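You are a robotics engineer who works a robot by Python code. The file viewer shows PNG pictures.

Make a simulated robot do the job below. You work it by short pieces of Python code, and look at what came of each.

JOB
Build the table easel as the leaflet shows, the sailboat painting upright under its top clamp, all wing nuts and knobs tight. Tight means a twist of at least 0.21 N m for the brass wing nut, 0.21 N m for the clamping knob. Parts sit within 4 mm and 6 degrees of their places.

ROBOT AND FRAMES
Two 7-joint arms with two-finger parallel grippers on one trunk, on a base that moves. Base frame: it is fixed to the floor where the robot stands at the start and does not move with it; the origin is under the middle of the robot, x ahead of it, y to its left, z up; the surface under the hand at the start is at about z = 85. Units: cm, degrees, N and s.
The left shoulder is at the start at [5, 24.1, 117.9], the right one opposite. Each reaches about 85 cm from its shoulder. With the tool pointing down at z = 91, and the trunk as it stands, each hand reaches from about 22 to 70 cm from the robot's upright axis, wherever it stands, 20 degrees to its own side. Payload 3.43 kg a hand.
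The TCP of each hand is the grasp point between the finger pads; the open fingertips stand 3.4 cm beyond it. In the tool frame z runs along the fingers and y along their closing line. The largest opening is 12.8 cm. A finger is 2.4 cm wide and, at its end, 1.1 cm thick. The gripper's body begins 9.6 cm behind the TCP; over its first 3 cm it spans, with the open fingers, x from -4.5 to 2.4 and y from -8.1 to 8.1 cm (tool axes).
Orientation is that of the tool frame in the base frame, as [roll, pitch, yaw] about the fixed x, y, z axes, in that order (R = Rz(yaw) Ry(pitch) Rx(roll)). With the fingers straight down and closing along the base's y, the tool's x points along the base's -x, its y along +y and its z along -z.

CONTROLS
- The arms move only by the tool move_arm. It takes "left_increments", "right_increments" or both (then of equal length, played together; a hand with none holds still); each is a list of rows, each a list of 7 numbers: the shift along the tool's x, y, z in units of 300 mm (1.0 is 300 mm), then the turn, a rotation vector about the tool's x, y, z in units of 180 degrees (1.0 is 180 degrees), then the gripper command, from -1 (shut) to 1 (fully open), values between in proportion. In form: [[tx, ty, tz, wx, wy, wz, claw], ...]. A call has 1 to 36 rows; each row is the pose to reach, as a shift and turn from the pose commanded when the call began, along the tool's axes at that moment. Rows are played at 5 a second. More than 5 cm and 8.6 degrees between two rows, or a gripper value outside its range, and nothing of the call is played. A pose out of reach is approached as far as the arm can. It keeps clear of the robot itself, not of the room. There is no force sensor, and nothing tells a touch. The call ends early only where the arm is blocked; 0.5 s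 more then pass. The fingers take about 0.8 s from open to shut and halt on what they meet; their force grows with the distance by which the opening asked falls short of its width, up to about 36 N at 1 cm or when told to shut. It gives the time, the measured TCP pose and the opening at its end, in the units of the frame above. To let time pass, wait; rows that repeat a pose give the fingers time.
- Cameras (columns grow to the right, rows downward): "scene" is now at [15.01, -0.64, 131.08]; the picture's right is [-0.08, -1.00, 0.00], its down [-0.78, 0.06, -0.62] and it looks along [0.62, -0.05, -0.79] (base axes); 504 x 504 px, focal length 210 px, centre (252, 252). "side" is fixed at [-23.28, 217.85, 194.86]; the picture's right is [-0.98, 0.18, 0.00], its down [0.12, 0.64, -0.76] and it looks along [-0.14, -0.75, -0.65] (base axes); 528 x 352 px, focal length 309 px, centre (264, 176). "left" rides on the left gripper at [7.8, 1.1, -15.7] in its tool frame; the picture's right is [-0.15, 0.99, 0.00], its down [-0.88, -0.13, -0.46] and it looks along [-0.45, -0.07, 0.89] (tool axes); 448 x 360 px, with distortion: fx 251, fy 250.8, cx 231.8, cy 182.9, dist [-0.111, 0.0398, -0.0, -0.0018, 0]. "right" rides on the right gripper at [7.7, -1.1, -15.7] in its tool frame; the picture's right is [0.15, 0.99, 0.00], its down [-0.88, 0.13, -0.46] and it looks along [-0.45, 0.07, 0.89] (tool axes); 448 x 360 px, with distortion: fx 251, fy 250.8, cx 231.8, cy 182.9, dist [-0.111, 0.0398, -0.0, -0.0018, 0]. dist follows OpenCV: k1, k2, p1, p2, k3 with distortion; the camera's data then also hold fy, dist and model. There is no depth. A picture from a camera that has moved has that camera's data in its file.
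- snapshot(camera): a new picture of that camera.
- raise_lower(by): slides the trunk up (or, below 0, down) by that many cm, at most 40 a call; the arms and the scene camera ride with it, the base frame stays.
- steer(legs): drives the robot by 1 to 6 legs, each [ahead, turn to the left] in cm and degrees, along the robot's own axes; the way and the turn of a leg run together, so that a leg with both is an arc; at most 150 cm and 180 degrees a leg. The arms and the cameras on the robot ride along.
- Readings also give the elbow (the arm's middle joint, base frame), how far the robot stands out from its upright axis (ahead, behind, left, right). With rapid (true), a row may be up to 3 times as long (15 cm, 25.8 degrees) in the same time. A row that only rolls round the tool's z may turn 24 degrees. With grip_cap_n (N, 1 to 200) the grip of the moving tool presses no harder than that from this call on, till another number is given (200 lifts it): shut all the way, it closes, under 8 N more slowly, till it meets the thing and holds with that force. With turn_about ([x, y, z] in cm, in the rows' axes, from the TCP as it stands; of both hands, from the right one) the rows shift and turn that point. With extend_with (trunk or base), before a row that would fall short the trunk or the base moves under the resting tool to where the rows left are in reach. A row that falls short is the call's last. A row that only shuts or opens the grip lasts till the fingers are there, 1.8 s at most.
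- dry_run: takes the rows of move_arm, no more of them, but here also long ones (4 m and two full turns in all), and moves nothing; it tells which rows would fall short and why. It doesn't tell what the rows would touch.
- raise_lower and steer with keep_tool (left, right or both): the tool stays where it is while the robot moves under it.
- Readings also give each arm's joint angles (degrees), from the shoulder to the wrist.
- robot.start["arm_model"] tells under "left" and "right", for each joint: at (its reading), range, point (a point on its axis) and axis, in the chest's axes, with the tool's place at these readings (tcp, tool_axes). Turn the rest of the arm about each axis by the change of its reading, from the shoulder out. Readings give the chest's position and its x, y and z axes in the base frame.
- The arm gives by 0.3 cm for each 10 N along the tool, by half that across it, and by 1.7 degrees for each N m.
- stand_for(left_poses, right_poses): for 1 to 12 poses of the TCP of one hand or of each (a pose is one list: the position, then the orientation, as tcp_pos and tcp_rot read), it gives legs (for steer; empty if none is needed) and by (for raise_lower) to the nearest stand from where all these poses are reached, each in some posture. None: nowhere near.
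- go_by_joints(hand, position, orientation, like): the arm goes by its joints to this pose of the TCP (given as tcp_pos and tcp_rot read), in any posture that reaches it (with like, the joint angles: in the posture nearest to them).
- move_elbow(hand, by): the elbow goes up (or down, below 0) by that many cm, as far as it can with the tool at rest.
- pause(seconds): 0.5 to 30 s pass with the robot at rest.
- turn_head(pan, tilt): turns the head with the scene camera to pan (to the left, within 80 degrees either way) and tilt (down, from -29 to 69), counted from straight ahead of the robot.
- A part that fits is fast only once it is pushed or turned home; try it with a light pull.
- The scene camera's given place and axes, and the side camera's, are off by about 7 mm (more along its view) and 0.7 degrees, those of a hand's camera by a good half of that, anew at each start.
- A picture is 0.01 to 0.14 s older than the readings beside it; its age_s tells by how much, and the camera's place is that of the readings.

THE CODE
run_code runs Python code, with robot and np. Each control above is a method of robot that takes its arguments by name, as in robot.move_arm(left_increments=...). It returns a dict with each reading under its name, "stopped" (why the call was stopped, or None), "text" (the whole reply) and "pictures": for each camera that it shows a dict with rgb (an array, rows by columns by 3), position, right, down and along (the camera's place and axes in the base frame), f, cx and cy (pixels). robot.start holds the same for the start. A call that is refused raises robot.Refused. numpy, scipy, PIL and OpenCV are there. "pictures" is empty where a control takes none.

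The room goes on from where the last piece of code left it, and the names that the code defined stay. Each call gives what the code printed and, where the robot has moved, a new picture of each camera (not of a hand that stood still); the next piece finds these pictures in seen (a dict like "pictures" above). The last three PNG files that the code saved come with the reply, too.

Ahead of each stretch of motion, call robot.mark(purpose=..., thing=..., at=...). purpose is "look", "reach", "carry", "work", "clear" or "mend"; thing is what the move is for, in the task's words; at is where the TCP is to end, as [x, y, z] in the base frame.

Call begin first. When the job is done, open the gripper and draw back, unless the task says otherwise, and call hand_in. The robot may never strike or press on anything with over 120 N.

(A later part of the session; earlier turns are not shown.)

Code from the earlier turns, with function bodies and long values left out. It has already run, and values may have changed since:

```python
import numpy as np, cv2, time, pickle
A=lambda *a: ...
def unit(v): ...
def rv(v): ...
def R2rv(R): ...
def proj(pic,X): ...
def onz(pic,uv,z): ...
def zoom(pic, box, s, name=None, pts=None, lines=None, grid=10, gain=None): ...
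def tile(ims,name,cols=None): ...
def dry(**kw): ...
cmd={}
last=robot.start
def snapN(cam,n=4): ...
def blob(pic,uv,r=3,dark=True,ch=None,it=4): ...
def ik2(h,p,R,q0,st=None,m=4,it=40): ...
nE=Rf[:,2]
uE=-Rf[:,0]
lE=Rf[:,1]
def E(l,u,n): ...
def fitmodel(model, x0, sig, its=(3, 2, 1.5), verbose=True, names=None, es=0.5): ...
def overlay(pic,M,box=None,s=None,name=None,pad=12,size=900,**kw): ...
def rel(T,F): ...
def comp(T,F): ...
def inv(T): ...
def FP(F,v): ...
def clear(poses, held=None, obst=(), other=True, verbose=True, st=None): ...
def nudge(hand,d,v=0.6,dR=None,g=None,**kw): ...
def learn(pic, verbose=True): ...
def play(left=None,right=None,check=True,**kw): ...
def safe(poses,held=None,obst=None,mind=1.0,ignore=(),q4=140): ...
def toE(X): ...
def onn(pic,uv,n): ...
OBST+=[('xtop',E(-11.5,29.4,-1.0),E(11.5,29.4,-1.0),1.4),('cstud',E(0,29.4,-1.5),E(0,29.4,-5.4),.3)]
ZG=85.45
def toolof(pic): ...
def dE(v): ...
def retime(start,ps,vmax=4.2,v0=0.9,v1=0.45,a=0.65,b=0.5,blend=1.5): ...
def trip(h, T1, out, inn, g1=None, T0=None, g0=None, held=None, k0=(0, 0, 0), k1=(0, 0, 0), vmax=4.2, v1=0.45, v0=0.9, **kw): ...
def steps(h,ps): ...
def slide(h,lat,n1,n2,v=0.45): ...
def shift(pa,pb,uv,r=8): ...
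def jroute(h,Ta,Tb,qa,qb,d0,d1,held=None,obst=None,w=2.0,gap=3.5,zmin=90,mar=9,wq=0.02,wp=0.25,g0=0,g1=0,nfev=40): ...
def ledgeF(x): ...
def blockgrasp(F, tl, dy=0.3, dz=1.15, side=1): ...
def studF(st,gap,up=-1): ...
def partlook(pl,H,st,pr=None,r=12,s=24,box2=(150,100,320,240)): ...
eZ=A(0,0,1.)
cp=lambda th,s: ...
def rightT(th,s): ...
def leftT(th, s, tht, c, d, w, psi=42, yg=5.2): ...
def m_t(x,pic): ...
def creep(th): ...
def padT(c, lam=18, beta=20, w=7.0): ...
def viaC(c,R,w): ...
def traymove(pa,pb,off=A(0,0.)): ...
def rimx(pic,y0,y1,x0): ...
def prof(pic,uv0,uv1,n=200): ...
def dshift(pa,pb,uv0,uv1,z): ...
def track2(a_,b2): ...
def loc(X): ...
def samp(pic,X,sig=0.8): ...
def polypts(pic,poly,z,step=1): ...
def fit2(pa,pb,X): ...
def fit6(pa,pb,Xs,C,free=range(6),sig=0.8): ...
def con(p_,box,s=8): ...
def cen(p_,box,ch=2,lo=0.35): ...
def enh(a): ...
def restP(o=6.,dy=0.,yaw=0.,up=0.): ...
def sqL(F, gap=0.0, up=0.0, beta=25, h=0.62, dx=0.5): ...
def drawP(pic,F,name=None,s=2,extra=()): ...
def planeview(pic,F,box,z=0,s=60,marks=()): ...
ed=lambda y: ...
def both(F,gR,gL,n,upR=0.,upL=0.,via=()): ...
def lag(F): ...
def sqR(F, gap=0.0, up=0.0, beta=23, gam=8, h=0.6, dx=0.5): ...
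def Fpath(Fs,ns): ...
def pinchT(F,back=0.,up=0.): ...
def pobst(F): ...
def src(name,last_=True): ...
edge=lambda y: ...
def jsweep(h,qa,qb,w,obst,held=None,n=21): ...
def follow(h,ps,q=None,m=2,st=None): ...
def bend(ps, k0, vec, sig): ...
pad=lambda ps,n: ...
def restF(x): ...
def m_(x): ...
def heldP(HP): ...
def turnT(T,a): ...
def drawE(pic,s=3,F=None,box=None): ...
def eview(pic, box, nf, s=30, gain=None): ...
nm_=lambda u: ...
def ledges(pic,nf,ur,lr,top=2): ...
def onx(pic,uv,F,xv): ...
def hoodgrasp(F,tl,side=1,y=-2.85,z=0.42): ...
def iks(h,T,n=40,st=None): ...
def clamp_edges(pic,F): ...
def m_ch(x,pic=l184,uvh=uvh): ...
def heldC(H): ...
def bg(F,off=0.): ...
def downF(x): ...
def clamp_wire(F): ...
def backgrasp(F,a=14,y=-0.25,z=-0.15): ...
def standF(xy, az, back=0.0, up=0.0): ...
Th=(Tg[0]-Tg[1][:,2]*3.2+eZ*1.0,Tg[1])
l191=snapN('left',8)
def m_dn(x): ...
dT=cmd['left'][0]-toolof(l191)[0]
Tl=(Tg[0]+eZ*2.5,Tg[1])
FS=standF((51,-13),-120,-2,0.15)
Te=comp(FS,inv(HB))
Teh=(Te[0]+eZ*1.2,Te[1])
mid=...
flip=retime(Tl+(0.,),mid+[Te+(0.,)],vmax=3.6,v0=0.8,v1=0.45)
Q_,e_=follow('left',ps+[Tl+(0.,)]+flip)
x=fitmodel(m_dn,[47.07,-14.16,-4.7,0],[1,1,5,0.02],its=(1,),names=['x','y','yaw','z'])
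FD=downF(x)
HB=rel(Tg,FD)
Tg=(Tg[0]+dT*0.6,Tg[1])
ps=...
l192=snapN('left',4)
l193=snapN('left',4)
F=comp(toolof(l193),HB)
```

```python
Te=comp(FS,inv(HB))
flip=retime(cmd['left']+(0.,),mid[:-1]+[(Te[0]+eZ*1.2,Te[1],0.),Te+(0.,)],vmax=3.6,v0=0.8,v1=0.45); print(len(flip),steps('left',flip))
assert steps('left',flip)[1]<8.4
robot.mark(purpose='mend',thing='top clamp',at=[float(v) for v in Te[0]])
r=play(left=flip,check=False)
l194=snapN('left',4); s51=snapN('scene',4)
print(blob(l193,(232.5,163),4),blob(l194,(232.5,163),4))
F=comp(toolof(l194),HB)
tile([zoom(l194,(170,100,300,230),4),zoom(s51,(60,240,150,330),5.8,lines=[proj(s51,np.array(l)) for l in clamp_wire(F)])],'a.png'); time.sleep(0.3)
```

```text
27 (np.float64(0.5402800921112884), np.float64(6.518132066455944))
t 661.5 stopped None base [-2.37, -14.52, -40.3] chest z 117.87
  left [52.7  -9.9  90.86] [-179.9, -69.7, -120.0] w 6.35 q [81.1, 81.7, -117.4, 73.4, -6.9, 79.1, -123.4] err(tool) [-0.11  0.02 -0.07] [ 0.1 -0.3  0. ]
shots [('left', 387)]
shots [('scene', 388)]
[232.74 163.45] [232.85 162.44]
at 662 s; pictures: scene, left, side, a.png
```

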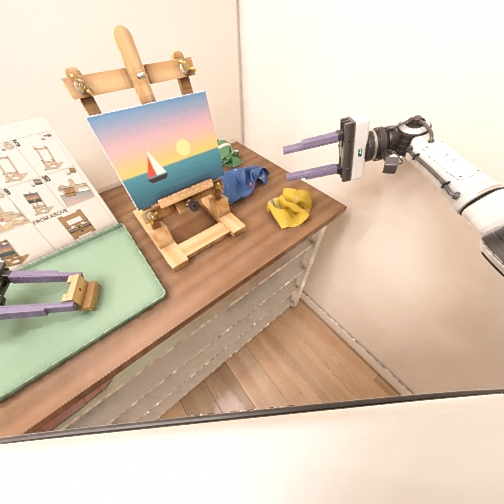

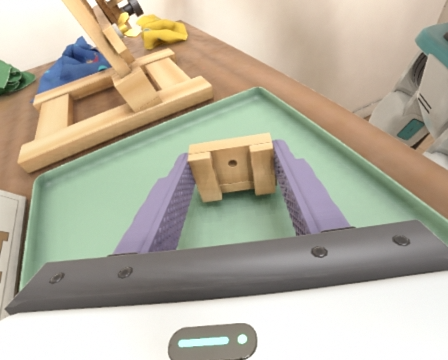

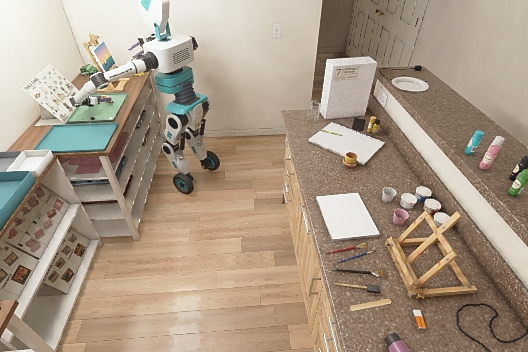

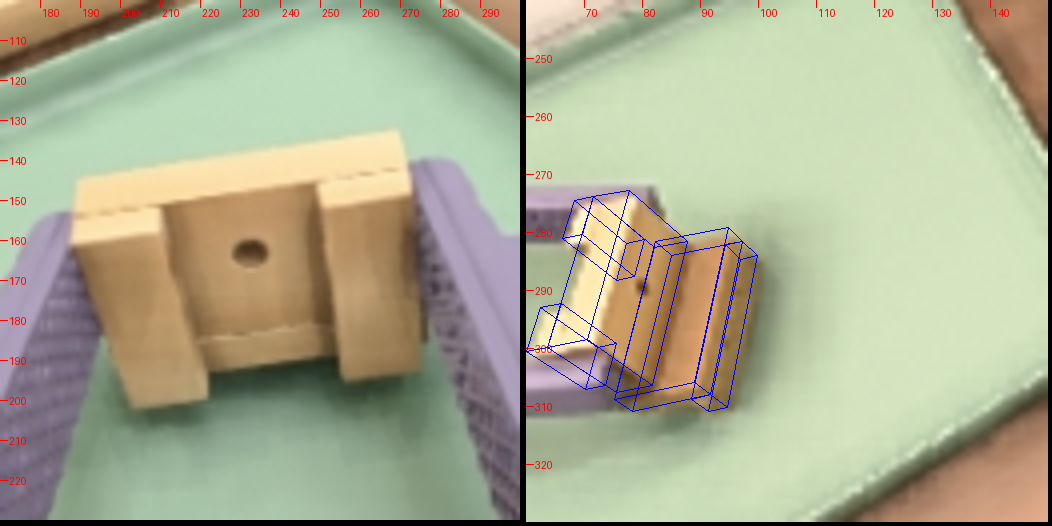

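```python
p,R=cmd['left']
robot.mark(purpose='mend',thing='top clamp',at=[float(v) for v in p-eZ*0.12])
r=play(left=[(p-eZ*0.12,R,0.),(p-eZ*0.12,R,9.0)],check=False)
l195=snapN('left',4); s52=snapN('scene',6)
tile([zoom(l195,(150,120,320,270),3.5),zoom(s52,(40,250,130,340),5.8)],'a.png'); time.sleep(0.3)
```

```text
t 662.8 stopped None base [-2.37, -14.52, -40.3] chest z 117.87
  left [ 52.72 -10.    90.75] [179.8, -70.2, -119.6] w 8.97 q [80.5, 81.3, -117.5, 72.9, -6.1, 79.5, -124.0] err(tool) [-0.08 -0.04 -0.  ] [ 0.18  0.2  -0.14]
shots [('left', 389)]
shots [('scene', 390)]
at 663 s; pictures: scene, left, side, a.png
```

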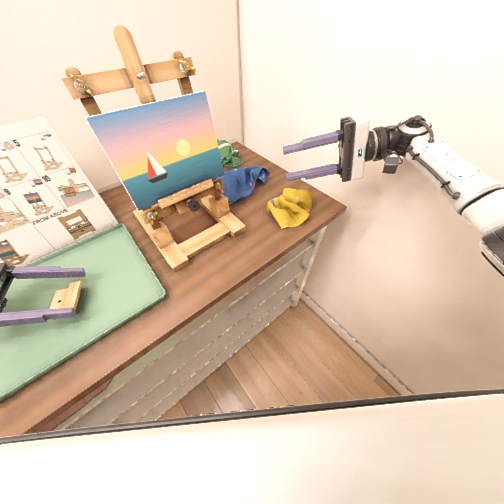

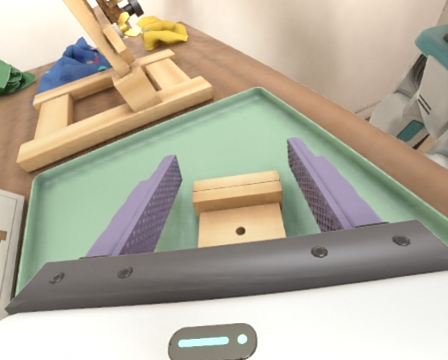

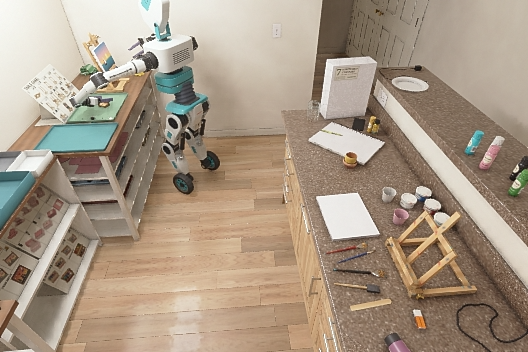

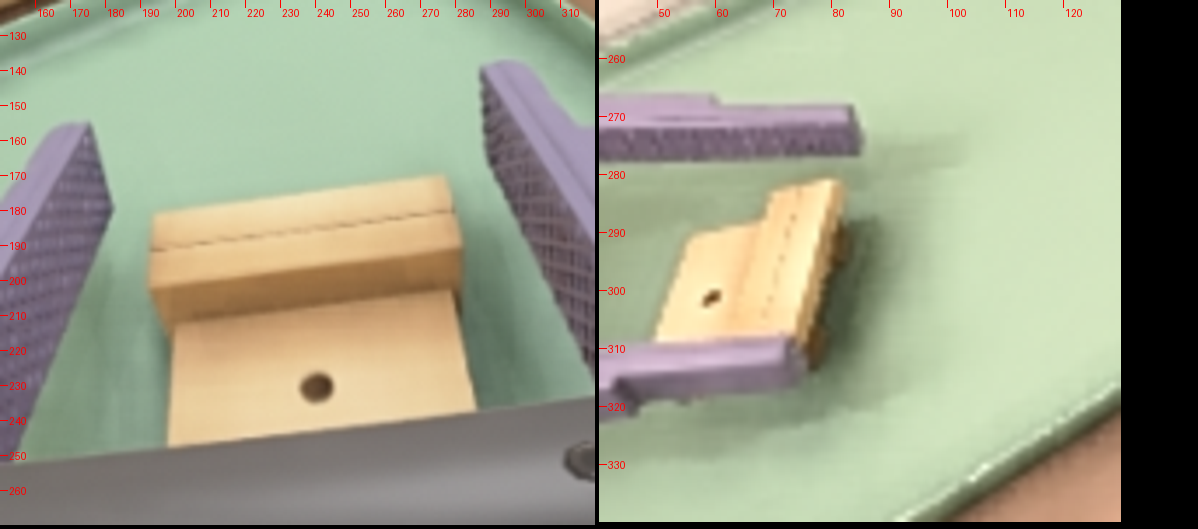

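```python
def m_up(x):
    F=ledgeF(x); P=lambda *v:FP(F,v)
    return [('p',l195,P(*X),uv,0.5) for X,uv in(((0,0,0),(240.3,230.5)),((3.5,-4.52,1.47),(193.7,181)),((-3.5,-4.52,1.47),(276.5,170)),((3.5,-2.24,1.47),(192.3,202.5)),((-3.5,-2.24,1.47),(281.7,191)))]
X=onz(l195,(240.3,230.5),87.33); x=fitmodel(m_up,[X[0],X[1],87.33,-30],[1,1,.05,10],its=(1,),names='x y z yaw'.split()); FC=ledgeF(x); print(onz(s52,(59.3,301.3),87.33))
Tg=blockgrasp(FC,20,dy=0.1,dz=1.38,side=-1); HC=rel(Tg,FC); print(Tg[1][:,2],HC[0].round(2),'view',np.degrees(np.arccos(-unit(HC[0]-A(7.8,1.1,-15.7))@HC[1][:,2])).round(0))
Th=(Tg[0]+A(0,0,3.2),Tg[1]); p,R=cmd['left']
ps=retime((p,R,9.0),[((p+Th[0])/2+eZ*0.8,rv(R2rv(Th[1]@R.T)*0.5)@R,8.6),Th+(8.3,)],vmax=3.8,v0=1.2,v1=0.8); Q_,e_=follow('left',ps); print(len(ps),steps('left',ps),Q_[-1].round(0))
print([round(min(FP(k[:2],(sx*1.2,0,3.4))[2] for sx in(-1,1)),1) for k in ps])
safe({'left':ps},None,OBST,2.0)
T1=comp(studF('hi',1.85,1),inv(HC)); print(ik2('left',*T1,[142,4,-124,90,-92,85,-73],m=6))
robot.mark(purpose='mend',thing='top clamp',at=[float(v) for v in Th[0]])
r=play(left=ps)
l196=snapN('left',6)
uvh=blob(l196,proj(l196,FC[0]),5); print(uvh)
x=fitmodel(lambda x:[clamp_edges(l196,ledgeF(x))[k] for k in(0,1,2,3,4,5)]+[('p',l196,ledgeF(x)[0],uvh,0.4)],x,[.3,.3,.08,2],its=(3,2,1.5),names='x y z yaw'.split())
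FC=ledgeF(x); M=clamp_edges(l196,FC)+[('p',l196,FC[0],(0,0))]
tile([overlay(l196,M,box=(150,60,320,220),s=5)],'a.png'); time.sleep(0.3)
```

```text
fit x=53.95(0.05) y=-7.91(0.07) z=87.25(0.08) yaw=-29.94(0.41)
  res 389p:0.1,1.2 389p:-0.2,0.0 389p:0.4,-0.1 389p:-0.6,-0.4 389p:0.1,-0.4
[53.96 -7.89 87.33]
[-0.17 -0.3  -0.94] [ 0.57 -0.05  2.14] view 4.0
11 (np.float64(0.6465723305751075), np.float64(6.721292571561104)) [ 100.   89. -106.  101.  -72.   77.  -71.]
[np.float64(88.6), np.float64(88.6), np.float64(88.7), np.float64(88.9), np.float64(89.0), np.float64(88.9), np.float64(88.8), np.float64(88.7), np.float64(88.7), np.float64(88.7), np.float64(88.7)]
rows 11 ik {'left': 0.02} closest [((3.5, 0), ('left', 'finger', 'table')), ((5.3, 0), ('left', 'body', 'table')), ((8.3, 0), ('left', 'flange', 'table')), ((9.8, 0), ('left', 'wrist', 'table')), ((10.3, 0), ('left', 'fore', 'table')), ((10.7, 0), ('left', 'body', 'leaf'))]
   left q end [ 100.   89. -106.  101.  -72.   77.  -71.] min [  82.   82. -117.   75.  -72.   72. -122.] max [ 100.   91. -106.  101.   -9.   78.  -71.]
(array([ 141.71,    5.08, -124.52,   84.75,  -92.9 ,   83.66,  -78.86]), 0.01, array([ 32.86, -11.75, 141.52]))
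t 665.8 stopped None base [-2.37, -14.52, -40.3] chest z 117.87
  left [54.61 -6.78 92.18] [-179.8, -20.2, -120.0] w 8.34 q [95.9, 89.7, -102.1, 101.0, -72.0, 76.7, -71.4] err(tool) [-0.07 -0.06  0.07] [0.18 0.2  0.06]
shots [('left', 391)]
[233.99 156.7 ]
fit x=53.96(0.01) y=-8.03(0.01) z=87.25(0.04) yaw=-29.81(0.22)
  res 391e:0.0 391e:0.1 391e:-0.2 391e:-0.0 391e:0.1 391e:0.1 391p:-0.3,0.1
at 666 s; pictures: scene, left, side, a.png
```

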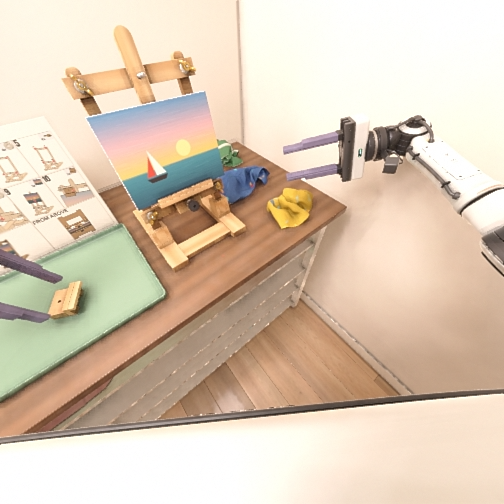

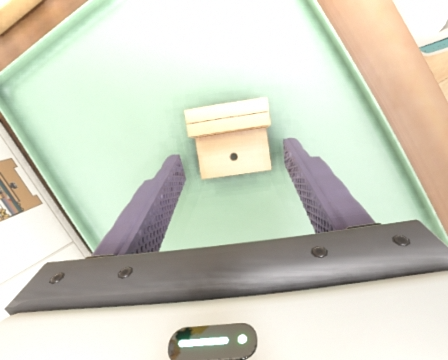

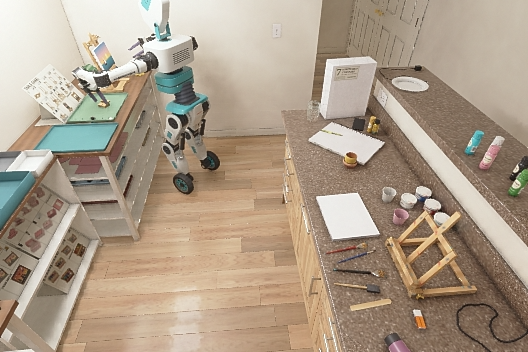

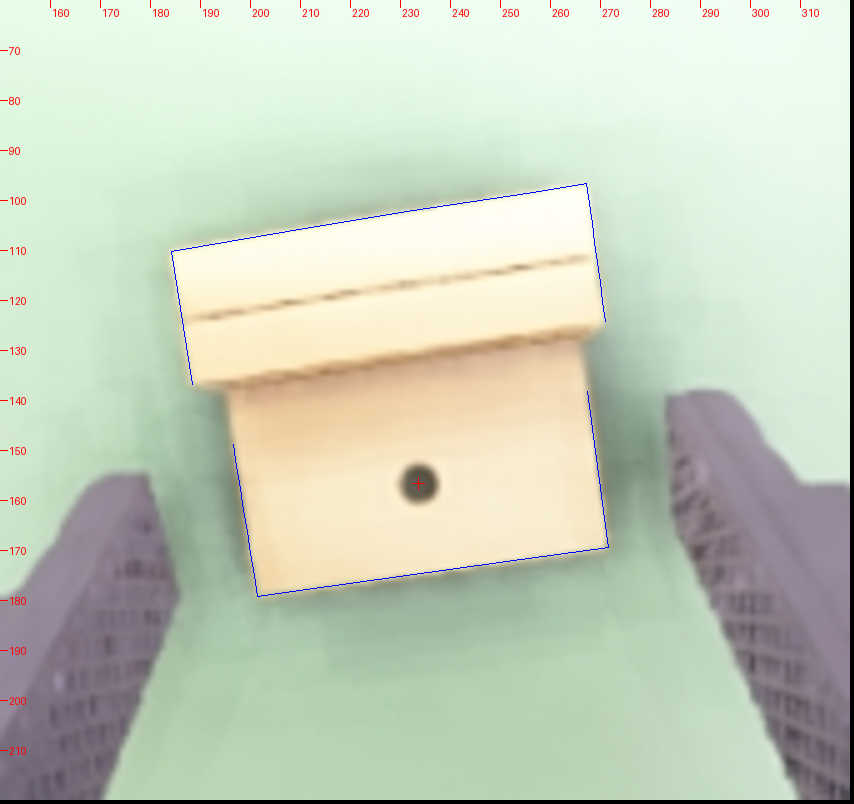

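```python
Tg=blockgrasp(FC,20,dy=-0.3,dz=1.33,side=-1); HC=rel(Tg,FC); dT=cmd['left'][0]-toolof(l196)[0]; print(dT.round(2)); Tg=(Tg[0]+dT*0.6,Tg[1])
ps=retime((*cmd['left'],8.3),[(Tg[0]+A(0,0,1.8),Tg[1],8.1),(Tg[0],Tg[1],7.9)],vmax=1.4,v0=0.8,v1=0.45,blend=0.6)
T1=comp(studF('hi',1.95,1),inv(HC))
ql=last['left_joint angles']
carry=trip('left',T1,(0,0,3),-2.0*nE,T0=Tg,g0=0.,held=heldC(HC),k0=(-1,0,3),k1=-3*nE+1.5*lE-1*uE,vmax=3.2,v1=0.5,v0=0.6)
Q_,e_=follow('left',ps+carry); print(len(carry),steps('left',ps+carry),Q_[::4].round(0),Q_[-1].round(0),e_.max())
w=clear({'left':carry[2:-4]},{'left':heldC(HC)},OBST); assert min(v[0] for v in w.values())>1.5
t=dry(left=ps+carry+[comp(studF('hi',g,1),inv(HC))+(0.,) for g in (0.5,-0.7,-1.9)]); print(t); assert 'every row' in t
robot.mark(purpose='mend',thing='top clamp',at=[float(v) for v in Tg[0]])
r=play(left=ps+[Tg+(0.,)],check=False,grip_cap_n=15)
l197=snapN('left',3); uv0=blob(l197,proj(l197,comp(toolof(l197),HC)[0]),6)
robot.mark(purpose='carry',thing='top clamp',at=[float(v) for v in T1[0]])
r=play(left=carry[:5],check=False)
l198=snapN('left',4); uv1=blob(l198,uv0,6); print(uv0,uv1)
F=comp(toolof(l198),HC); M=clamp_edges(l198,F)+[('p',l198,F[0],(0,0))]
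tile([overlay(l198,M,box=(150,70,320,220),s=5)],'a.png'); time.sleep(0.3)
```

```text
[-0.1  -0.01 -0.13]
route cost 0.4 [-2.  1.  0. -3.  1.  1. -0.  0.  0. -0.  0.  0.]
24 (np.float64(3.121074589486817), np.float64(5.775816847840095)) [[  95.   89. -103.  101.  -72.   75.  -71.]
 [  93.   88. -104.  101.  -73.   72.  -71.]
 [ 101.   86.  -98.  111.  -79.   83.  -61.]
 [ 109.   68.  -93.  119.  -87.   95.  -49.]
 [ 116.   45.  -92.  115.  -92.  105.  -49.]
 [ 122.   25.  -95.  104. -101.  110.  -61.]
 [ 125.   11. -100.   87. -112.  105.  -80.]] [ 124.   12. -101.   85. -114.  102.  -82.] 0.02
rows 18 ik {'left': 0.02} closest [((2.4, 17), ('left', 'held', 'cstud')), ((2.7, 0), ('left', 'held', 'table')), ((3.2, 17), ('left', 'finger', 'cstud')), ((3.5, 0), ('left', 'finger', 'table')), ((3.5, 12), ('left', 'held', 'paint')), ((4.7, 12), ('left', 'finger', 'paint'))]
   left q end [ 125.   13.  -99.   91. -110.  107.  -76.] min [  96.   13. -102.   91. -110.   76.  -76.] max [125.  89. -92. 119. -73. 110. -48.]
every row is in reach
t 668.2 stopped None base [-2.37, -14.52, -40.3] chest z 117.87
  left [54.23 -7.22 88.98] [-180.0, -20.3, -120.1] w 6.35 q [92.1, 88.2, -104.2, 100.5, -72.5, 71.1, -72.4] err(tool) [-0.03  0.06  0.05] [-0.1   0.3   0.27]
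shots [('left', 392)]
t 669.7 stopped None base [-2.37, -14.52, -40.3] chest z 117.87
  left [ 52.48 -10.3   96.59] [-176.0, -13.4, -126.4] w 6.35 q [98.1, 86.4, -95.3, 110.8, -78.7, 82.6, -61.5] err(tool) [-0.09  0.01  0.17] [-0.05  0.09  0.08]
shots [('left', 393)]
[232.71 164.9 ] [230.19 167.64]
at 670 s; pictures: scene, left, side, a.png
```

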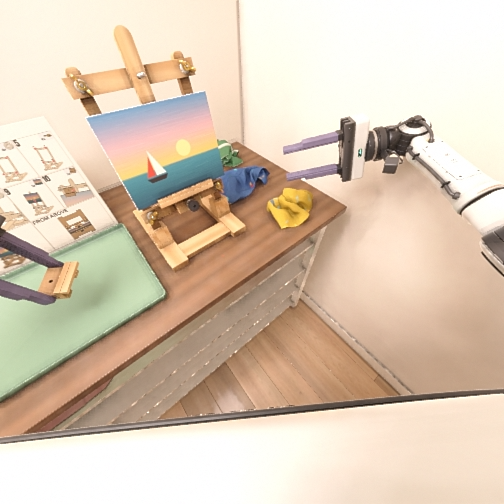

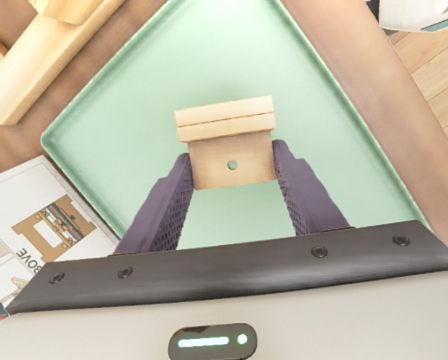

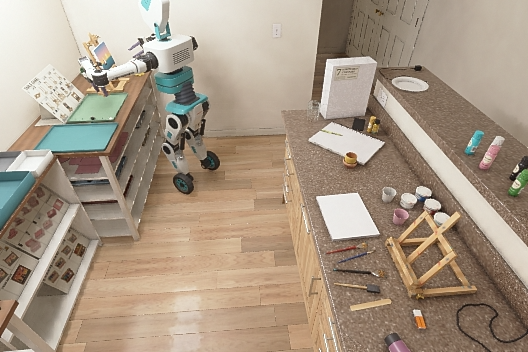

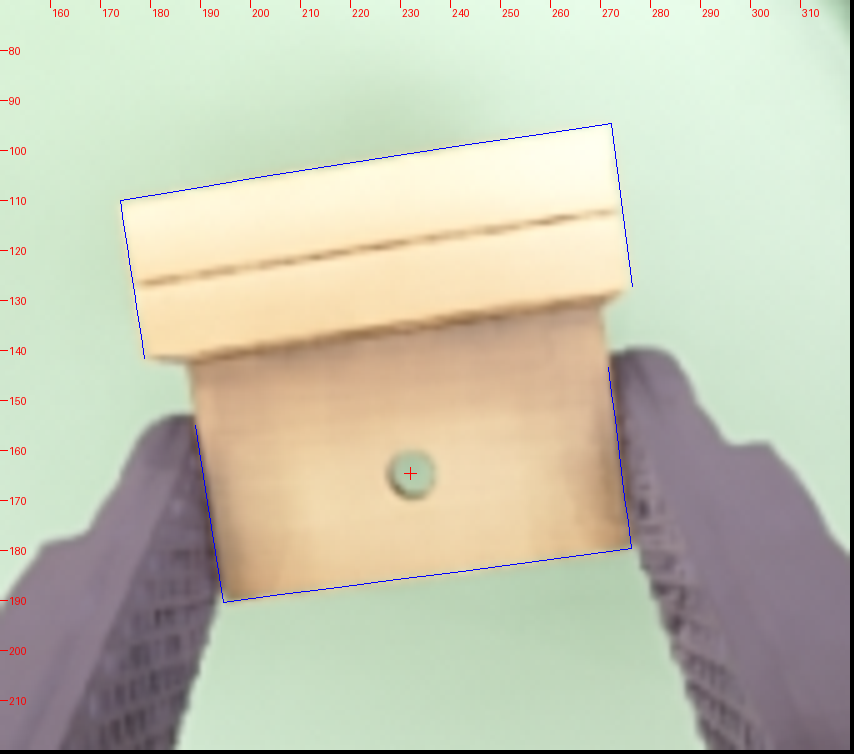

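```python
rest=retime(cmd['left']+(0.,),carry[5:],vmax=3.2,v0=1.2,v1=0.5,blend=0.4); print(len(rest),steps('left',rest))
r=play(left=rest,check=False)
l199=snapN('left',8); r122=snapN('right',6); learn(l199)
F=partlook(l199,HC,'hi',r122)
tile([zoom(l199,(0,0,448,270),2.2,grid=20)],'b.png'); time.sleep(0.3)
```

```text
20 (np.float64(3.0845037894761766), np.float64(5.766660186269224))
t 674.1 stopped None base [-2.37, -14.52, -40.3] chest z 117.96
  left [ 50.31 -43.25 123.5 ] [-179.4, 57.9, 174.1] w 6.35 q [131.5, 10.8, -110.1, 86.2, -105.7, 95.3, -79.7] err(tool) [0.12 0.15 0.07] [ 0.48  0.1  -0.07]
shots [('left', 394)]
shots [('right', 395)]
learn [-0.01  0.04  0.02 -0.08 -0.   -0.04] err now [-0.    0.16 -0.  ] [ 0.21 -0.04 -0.05]
hole in E [ 0.14 29.45 -7.28] rot [ 0.05 -0.24  0.19] err (array([-0.  ,  0.16, -0.  ]), array([ 0.21, -0.04, -0.05]))
at 674 s; pictures: scene, left, side, a.png, b.png
```

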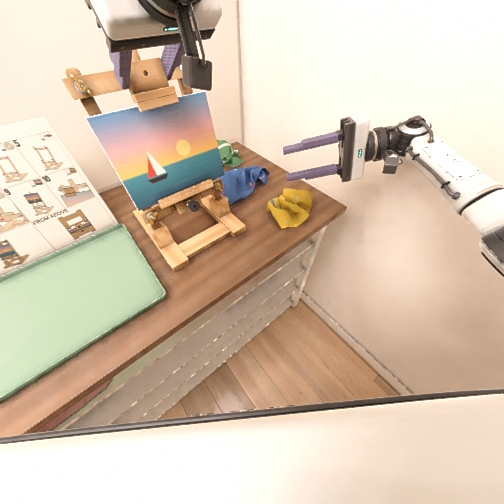

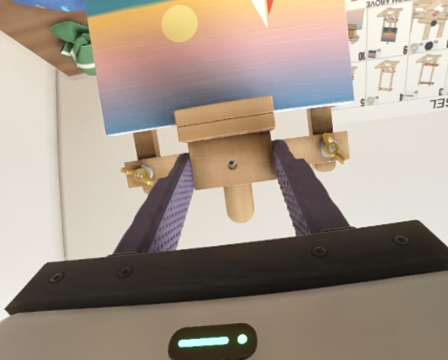

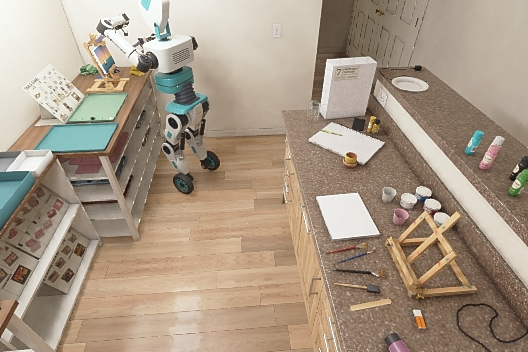

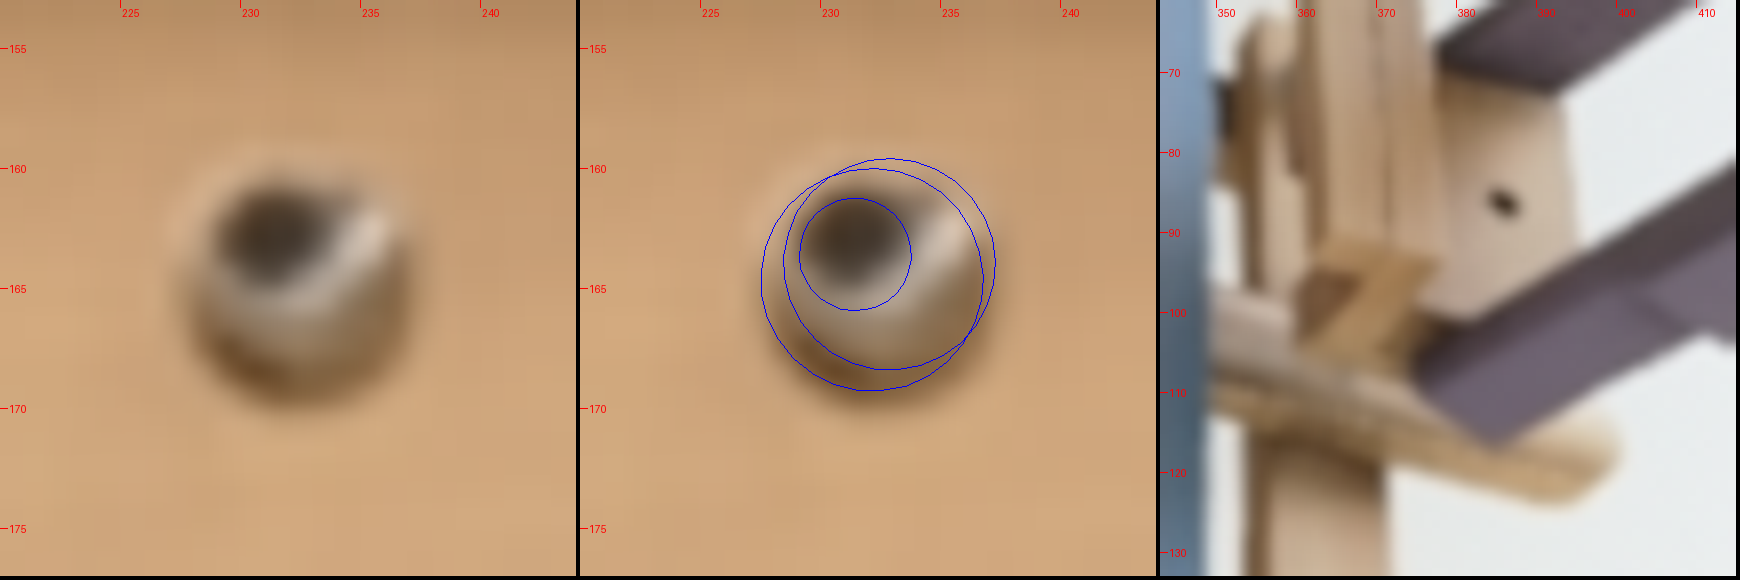

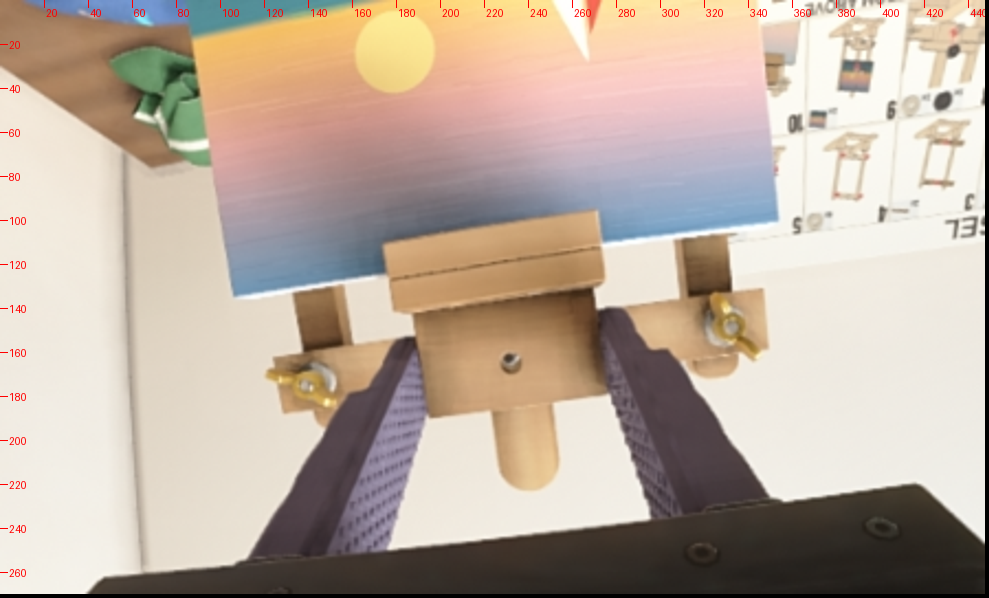

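```python
S_=onn(l199,(231.3,162.9),-5.3); Hh=onn(l199,(232.25,165.0),toE(F[0])[2]); d=S_-Hh; print(S_,Hh,d)
print('mast',[onn(l199,uv,-2.3).round(2) for uv in((225.3,196),(252.5,192))])
robot.mark(purpose='carry',thing='top clamp',at=[float(v) for v in cmd['left'][0]+1.5*nE])
r=play(left=slide('left',(d[0],d[1]),0.35,1.45,v=0.4),check=False)
l200=snapN('left',6); r123=snapN('right',4); print(*src('egomotion'))
F=partlook(l200,HC,'hi',r123); print('easel',shift(r122,r123,(368,155),8))
```

```text
[-0.06 29.38 -5.3 ] [ 0.14 29.47 -7.28] [-0.19 -0.1   1.98]
mast [array([-1.31, 32.66, -2.3 ]), array([ 1.4, 32.6, -2.3])]
t 675.4 stopped None base [-2.37, -14.52, -40.3] chest z 117.96
  left [ 51.62 -43.6  123.15] [-179.5, 58.0, 174.2] w 6.35 q [130.5, 11.2, -110.9, 84.8, -106.7, 93.9, -80.7] err(tool) [0.12 0.09 0.01] [ 0.22  0.01 -0.08]
shots [('left', 396)]
shots [('right', 397)]
code134 def egomotion(pa,pb,w=2.0,verbose=True,show=None,only=None):
    # motion of the tool from picture pa to pb, in the tool's axes at pa: shift (cm), turn (deg)
    def prep(p):
        g=cv2.cvtColor(p['rgb'],cv2.COLOR_RGB2GRAY).astype(np.float32); g=np.log(g+25); g=g-cv2.GaussianBlur(g,(0,0),6); return np.clip(128+g*260,0,255).astype(np.uint8)
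    a,b=prep(pa),prep(pb); m=cv2.erode(handmask(w),np.ones((13,13),np.uint8)); m[:8]=0; m[:,:8]=0; m[:,-8:]=0
    f0=cv2.goodFeaturesToTrack(a,150,0.02,7,mask=m,blockSize=5).reshape(-1,2); D=depthcast(pa,f0+0.5)
    g0=(proj(pb,D[:,:3])-0.5).astype(np.float32)
    f1,st,_=cv2.calcOpticalFlowPyrLK(a,b,f0,g0.copy(),winSize=(13,13),maxLevel=1,flags=cv2.OPTFLOW_USE_INITIAL_FLOW,criteria=(3,50,0.003))
    ok=(st.ravel()==1)&(np.linalg.norm(f1-g0,axis=1)<7)
    if only is not None: ok&=only(D)
    X=D[ok,:3]; uv=f1[ok]+0.5; T=toolof(pa); Tb=toolof(pb); x0=np.r_[T[1].T@(Tb[0]-T[0]),R2rv(T[1].T@Tb[1])]
    def f(x):
        Rd=T[1]@rv(x[3:])@T[1].T; Y=(X-T[0]-T[1]@x[:3])@Rd+T[0]
        return np.r_[((proj(pa,Y)-uv)/0.15).ravel(),(x[:3]-x0[:3])/0.15,(x[3:]-x0[3:])/0.3]
    s=least_squares(f,x0,loss='cauchy'); sd=np.sqrt(np.diag(np.linalg.pinv(s.jac.T@s.jac)))
    if verbose: print('ego',s.x.round(2),'sd',sd.round(2),'n',ok.sum(),'med %.2f'%(np.median(np.abs(s.fun))*0.15),'readings',x0.round(2))
    if show: zoom(pb,(0,0,448,360),2,show,pts=uv,grid=50)
    return s.x

hole in E [ 0.01 29.39 -5.85] rot [-0.03 -0.32  0.16] err (array([0.  , 0.22, 0.04]), array([0.27, 0.04, 0.  ]))
easel [ 0.22 -0.08]
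at 675 s; pictures: scene, left, side, a.png
```

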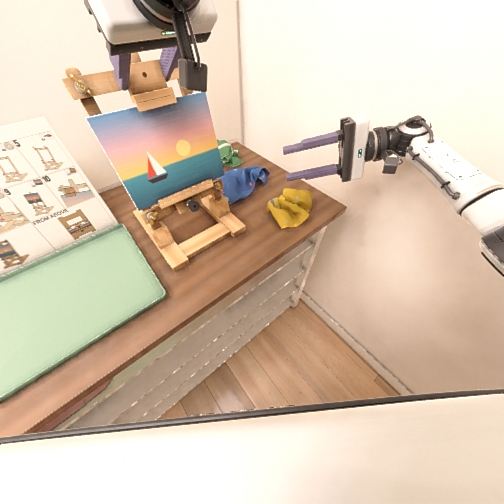

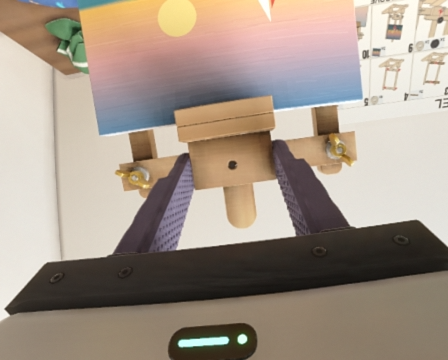

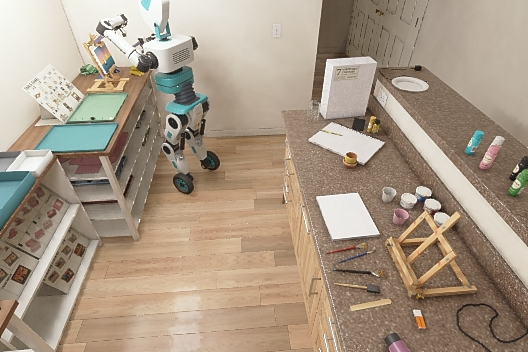

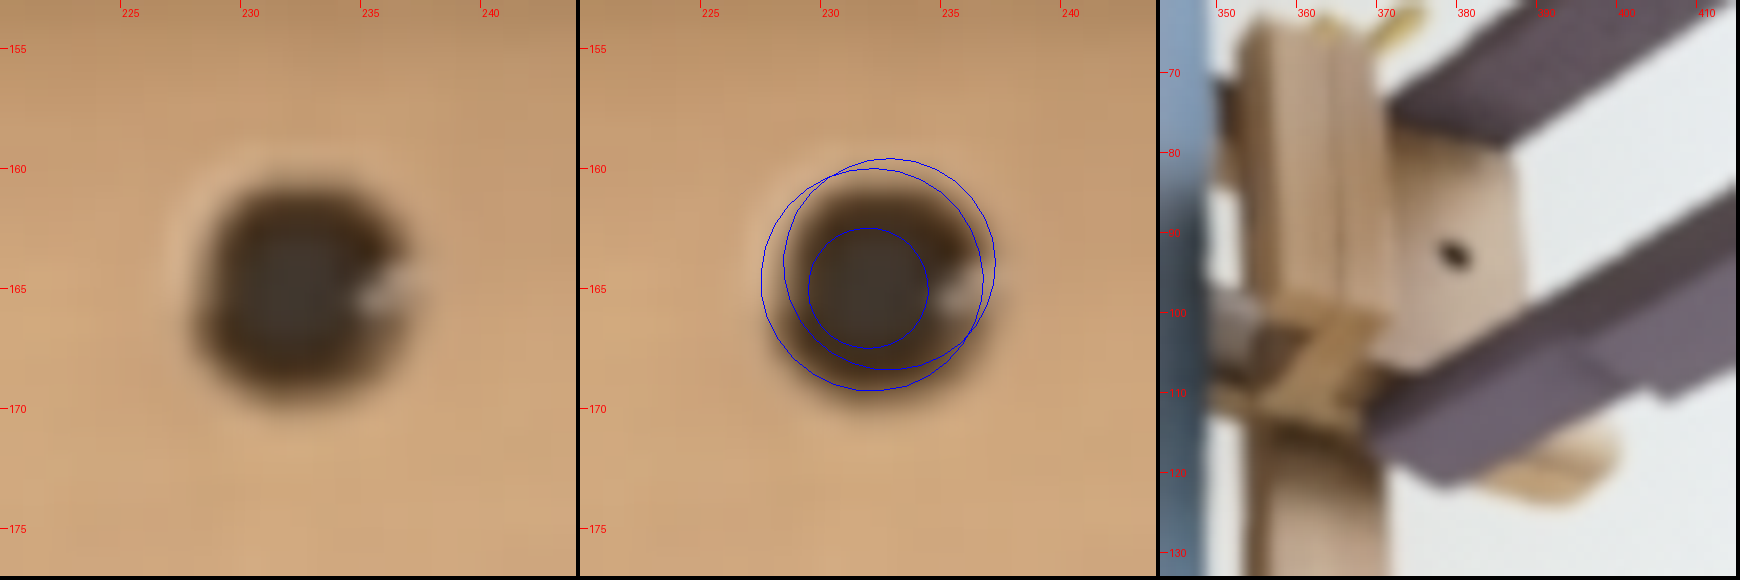

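```python
robot.mark(purpose='work',thing='top clamp',at=[float(v) for v in cmd['left'][0]+2.3*nE])
r=nudge('left',dE(A(0.0,0.02,1.85)),v=0.5,check=False)
l201=snapN('left',6); r124=snapN('right',6)
F=partlook(l201,HC,'hi',r124); e1=shift(r123,r124,(368,155),8); print('easel',e1,'painting',shift(r123,r124,(286,57),9),'clamp',shift(r123,r124,(380,93),5))
def wn(pic):
    return [blob(pic,proj(pic,E(s*9.5,29.5,-3.0)),3) for s in(-1,1)]
print('painting corners',shift(l200,l201,(101,133),6),shift(l200,l201,(361,99),6))
tile([zoom(l201,(60,60,400,240),2.8,grid=20)],'b.png'); time.sleep(0.3)
```

```text
t 676.7 stopped None base [-2.37, -14.52, -40.3] chest z 117.96
  left [ 53.46 -43.74 122.83] [-179.5, 58.0, 174.2] w 6.35 q [129.3, 11.8, -111.9, 82.9, -108.0, 92.0, -82.3] err(tool) [0.06 0.15 0.01] [ 0.22  0.01 -0.08]
shots [('left', 398)]
shots [('right', 399)]
hole in E [-0.04 29.32 -3.91] rot [-0.   -0.35  0.16] err (array([ 0.07,  0.17, -0.07]), array([0.31, 0.01, 0.01]))
easel [ 0.21 -0.3 ] painting [0.16 0.02] clamp [-5.65  7.46]
painting corners [-12.63  -1.46] [11.48 -5.08]
at 677 s; pictures: scene, left, side, a.png, b.png
```

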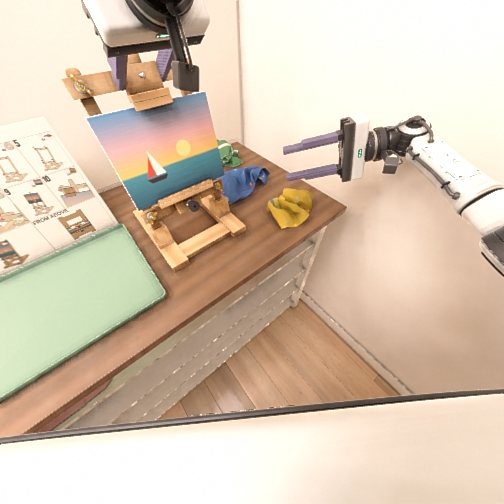

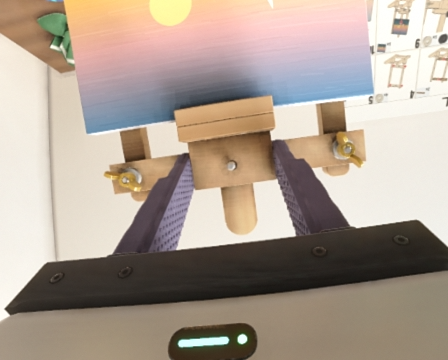

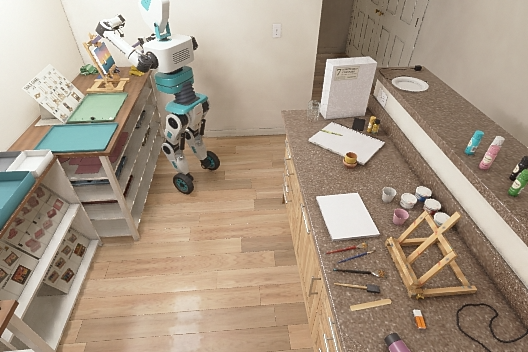

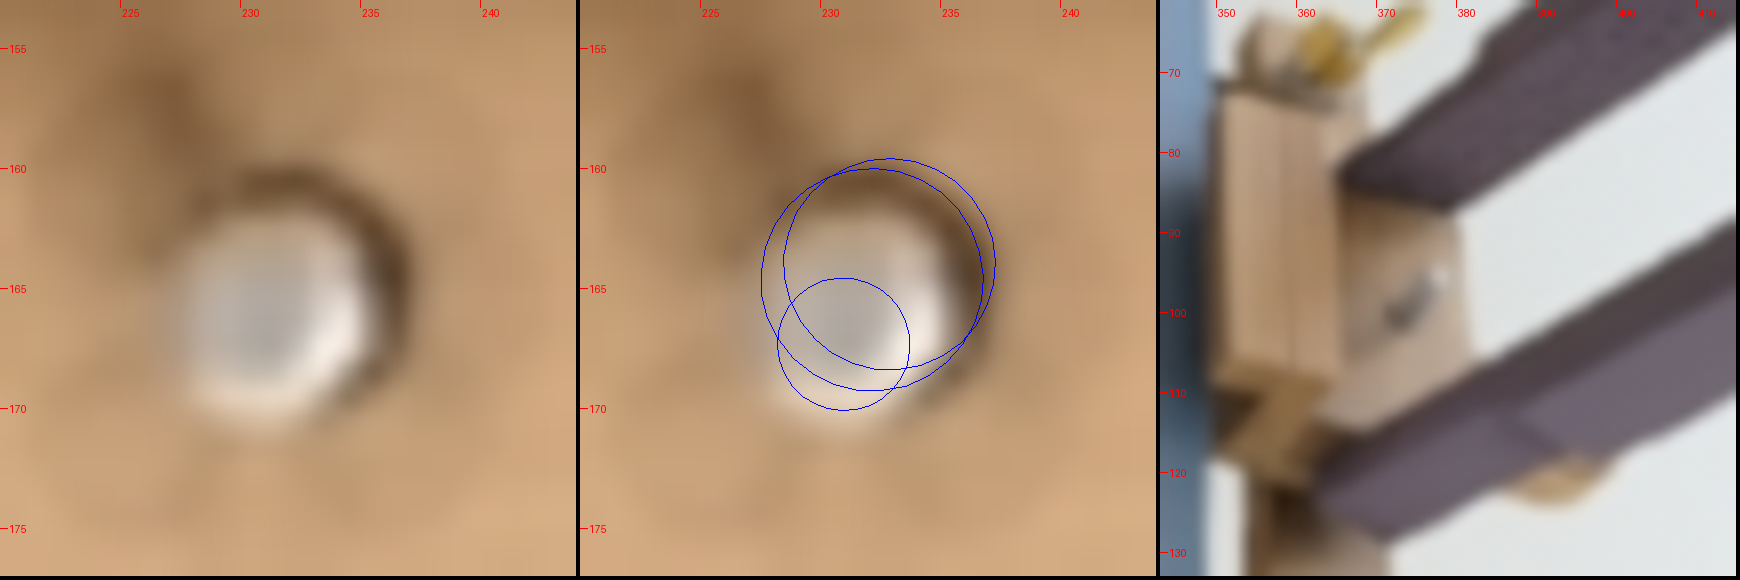

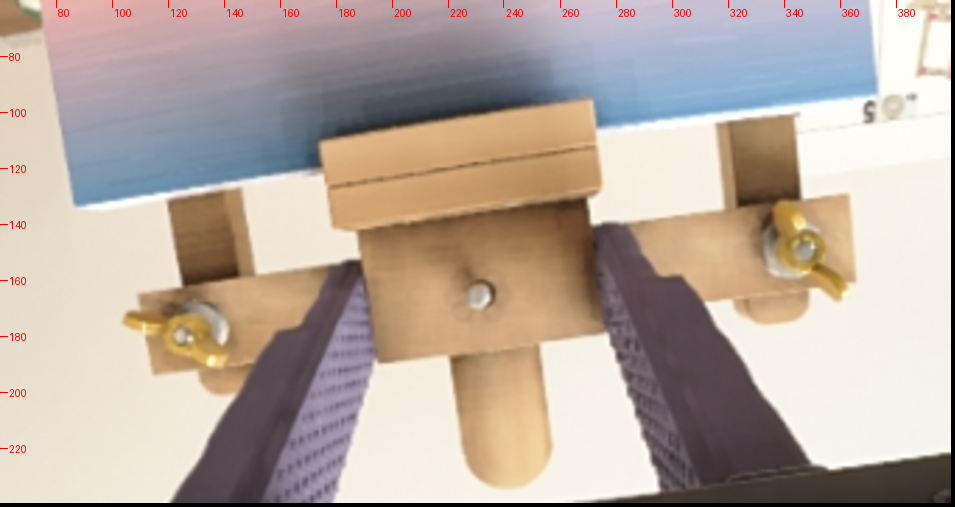

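```python
r=nudge('left',dE(A(0.0,0.02,0.45)),v=0.25,check=False)
l202=snapN('left',6); r125=snapN('right',8)
F=partlook(l202,HC,'hi',r125); print('easel',shift(r124,r125,(368,155),8),'mast top',shift(r124,r125,(398,120),5),'painting',shift(r124,r125,(286,57),9),'clamp',shift(r124,r125,(362,108),5))
a_,b2=shift(l201,l202,(87,132),6),shift(l201,l202,(373,94),6); print('painting corners',a_,b2,'-> advance',round(float((b2[0]-a_[0])/24.1*1.9),2))
print('hole in hand',shift(l201,l202,(200,186),6),shift(l201,l202,(268,98),6))
tile([zoom(p_,(340,60,400,130),8) for p_ in (r124,r125)],'b.png'); time.sleep(0.3)
```

```text
t 677.8 stopped None base [-2.37, -14.52, -40.3] chest z 117.96
  left [ 53.72 -43.81 122.78] [-179.5, 58.0, 174.1] w 6.35 q [129.1, 12.1, -112.1, 82.4, -108.2, 91.6, -82.8] err(tool) [ 0.14  0.11 -0.15] [ 0.3   0.01 -0.03]
shots [('left', 400)]
shots [('right', 401)]
hole in E [ 0.01 29.47 -3.56] rot [ 0.03 -0.28  0.13] err (array([-0.  ,  0.23,  0.07]), array([ 0.23, -0.02,  0.01]))
easel [-0.1   0.09] mast top [-0.65  1.1 ] painting [0.08 0.16] clamp [-1.25  1.67]
painting corners [-3.99 -0.59] [ 1.24 -0.99] -> advance 0.41
hole in hand [0.75 0.15] [0.1 0.2]
at 678 s; pictures: scene, left, side, a.png, b.png
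```

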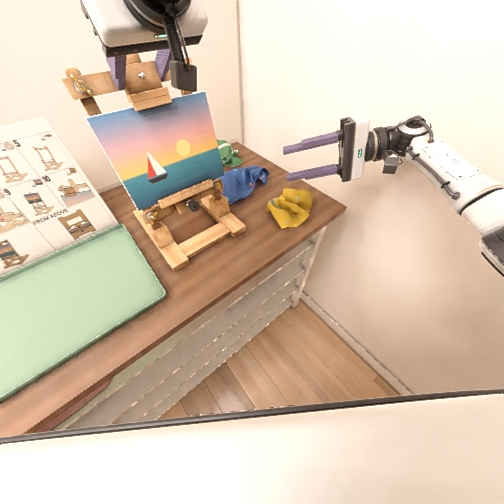

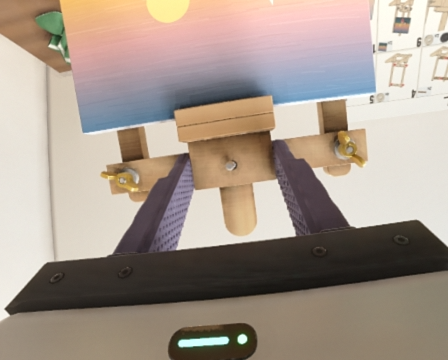

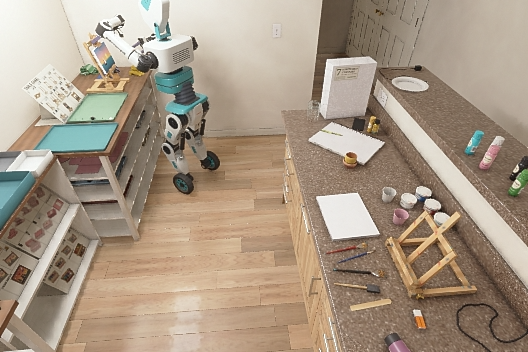

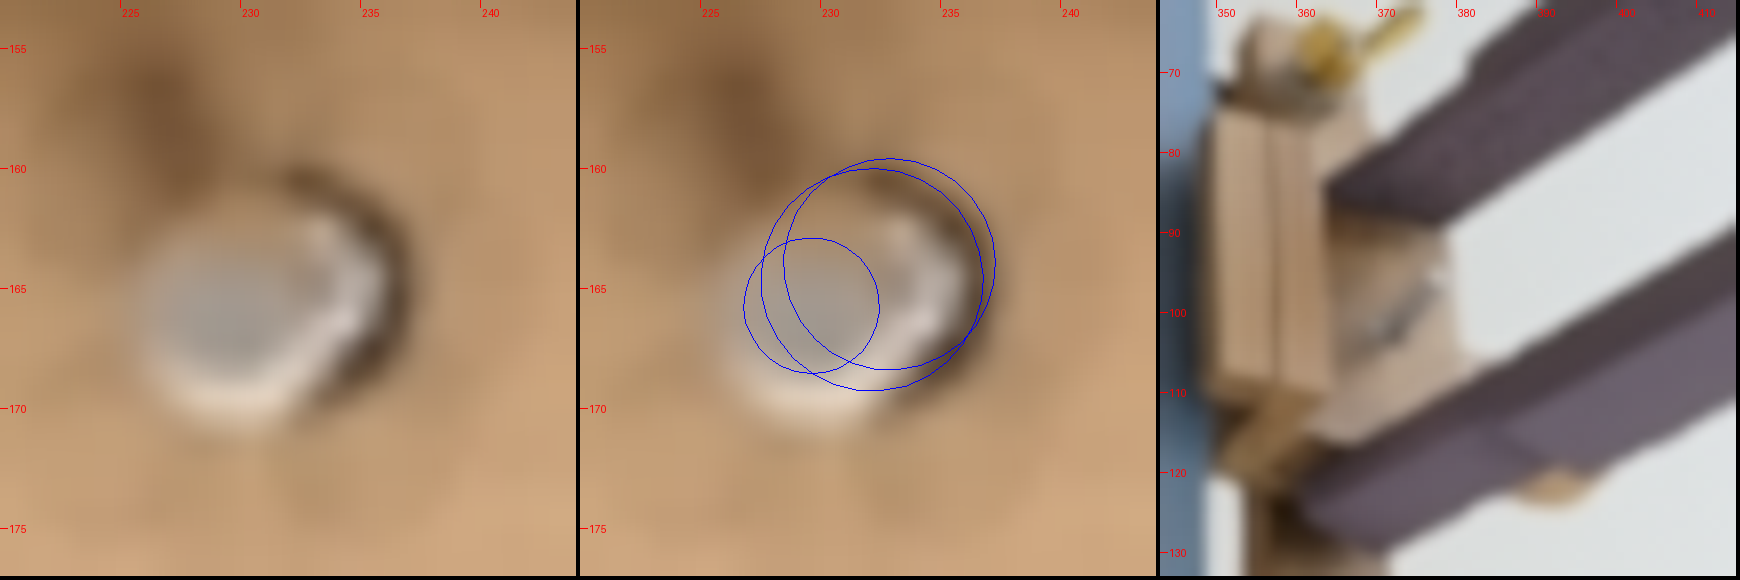

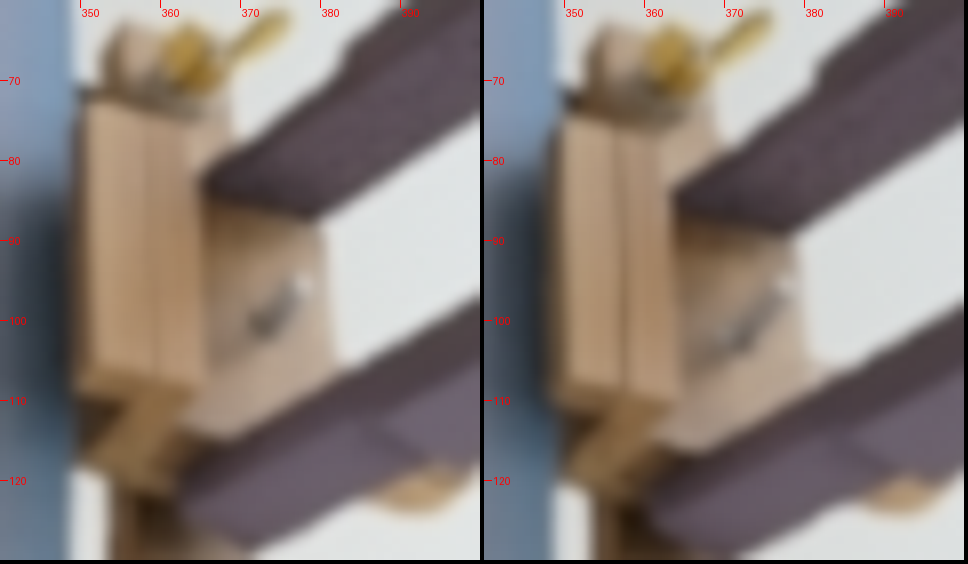

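```python
r=nudge('left',dE(A(0.0,0.0,0.22)),v=0.2,check=False)
l203=snapN('left',8); r126=snapN('right',8)
print('easel',shift(r125,r126,(368,155),8),'TL',shift(r125,r126,(364,68),6),'painting',shift(r125,r126,(286,57),9),'clamp',shift(r125,r126,(360,110),5))
a_,b2=shift(l202,l203,(83,131),6),shift(l202,l203,(374,93),6); print('painting corners',a_,b2,'-> advance',round(float((b2[0]-a_[0])/24.1*1.9),2))
a_,b2=shift(l202,l203,(121,179),8),shift(l202,l203,(349,148),8); print('nuts',a_,b2,'-> advance',round(float((b2[0]-a_[0])/228*20.5),2))
print('in hand',shift(l202,l203,(200,186),6),shift(l202,l203,(268,98),6)); F=partlook(l203,HC,'hi',r126)
```

```text
t 678.5 stopped None base [-2.37, -14.52, -40.3] chest z 117.96
  left [ 53.96 -43.81 122.87] [-179.7, 57.8, 174.2] w 6.35 q [128.9, 11.9, -112.1, 81.9, -108.2, 91.5, -83.1] err(tool) [ 0.01  0.13 -0.2 ] [ 0.02  0.21 -0.08]
shots [('left', 402)]
shots [('right', 403)]
easel [-0.99  0.94] TL [-1.02  1.19] painting [-0.54  0.42] clamp [-0.95  1.27]
painting corners [ 0.16 -0.21] [ 0.03 -0.03] -> advance -0.01
nuts [ 0.29 -0.14] [ 0.24 -0.38] -> advance -0.0
in hand [-0.15 -0.04] [ 0.11 -0.1 ]
hole in E [ 0.03 29.45 -3.43] rot [-0.1  -0.18  0.15] err (array([-0.09,  0.25,  0.08]), array([ 0.14,  0.11, -0.03]))
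at 678 s; pictures: scene, side, a.png
```

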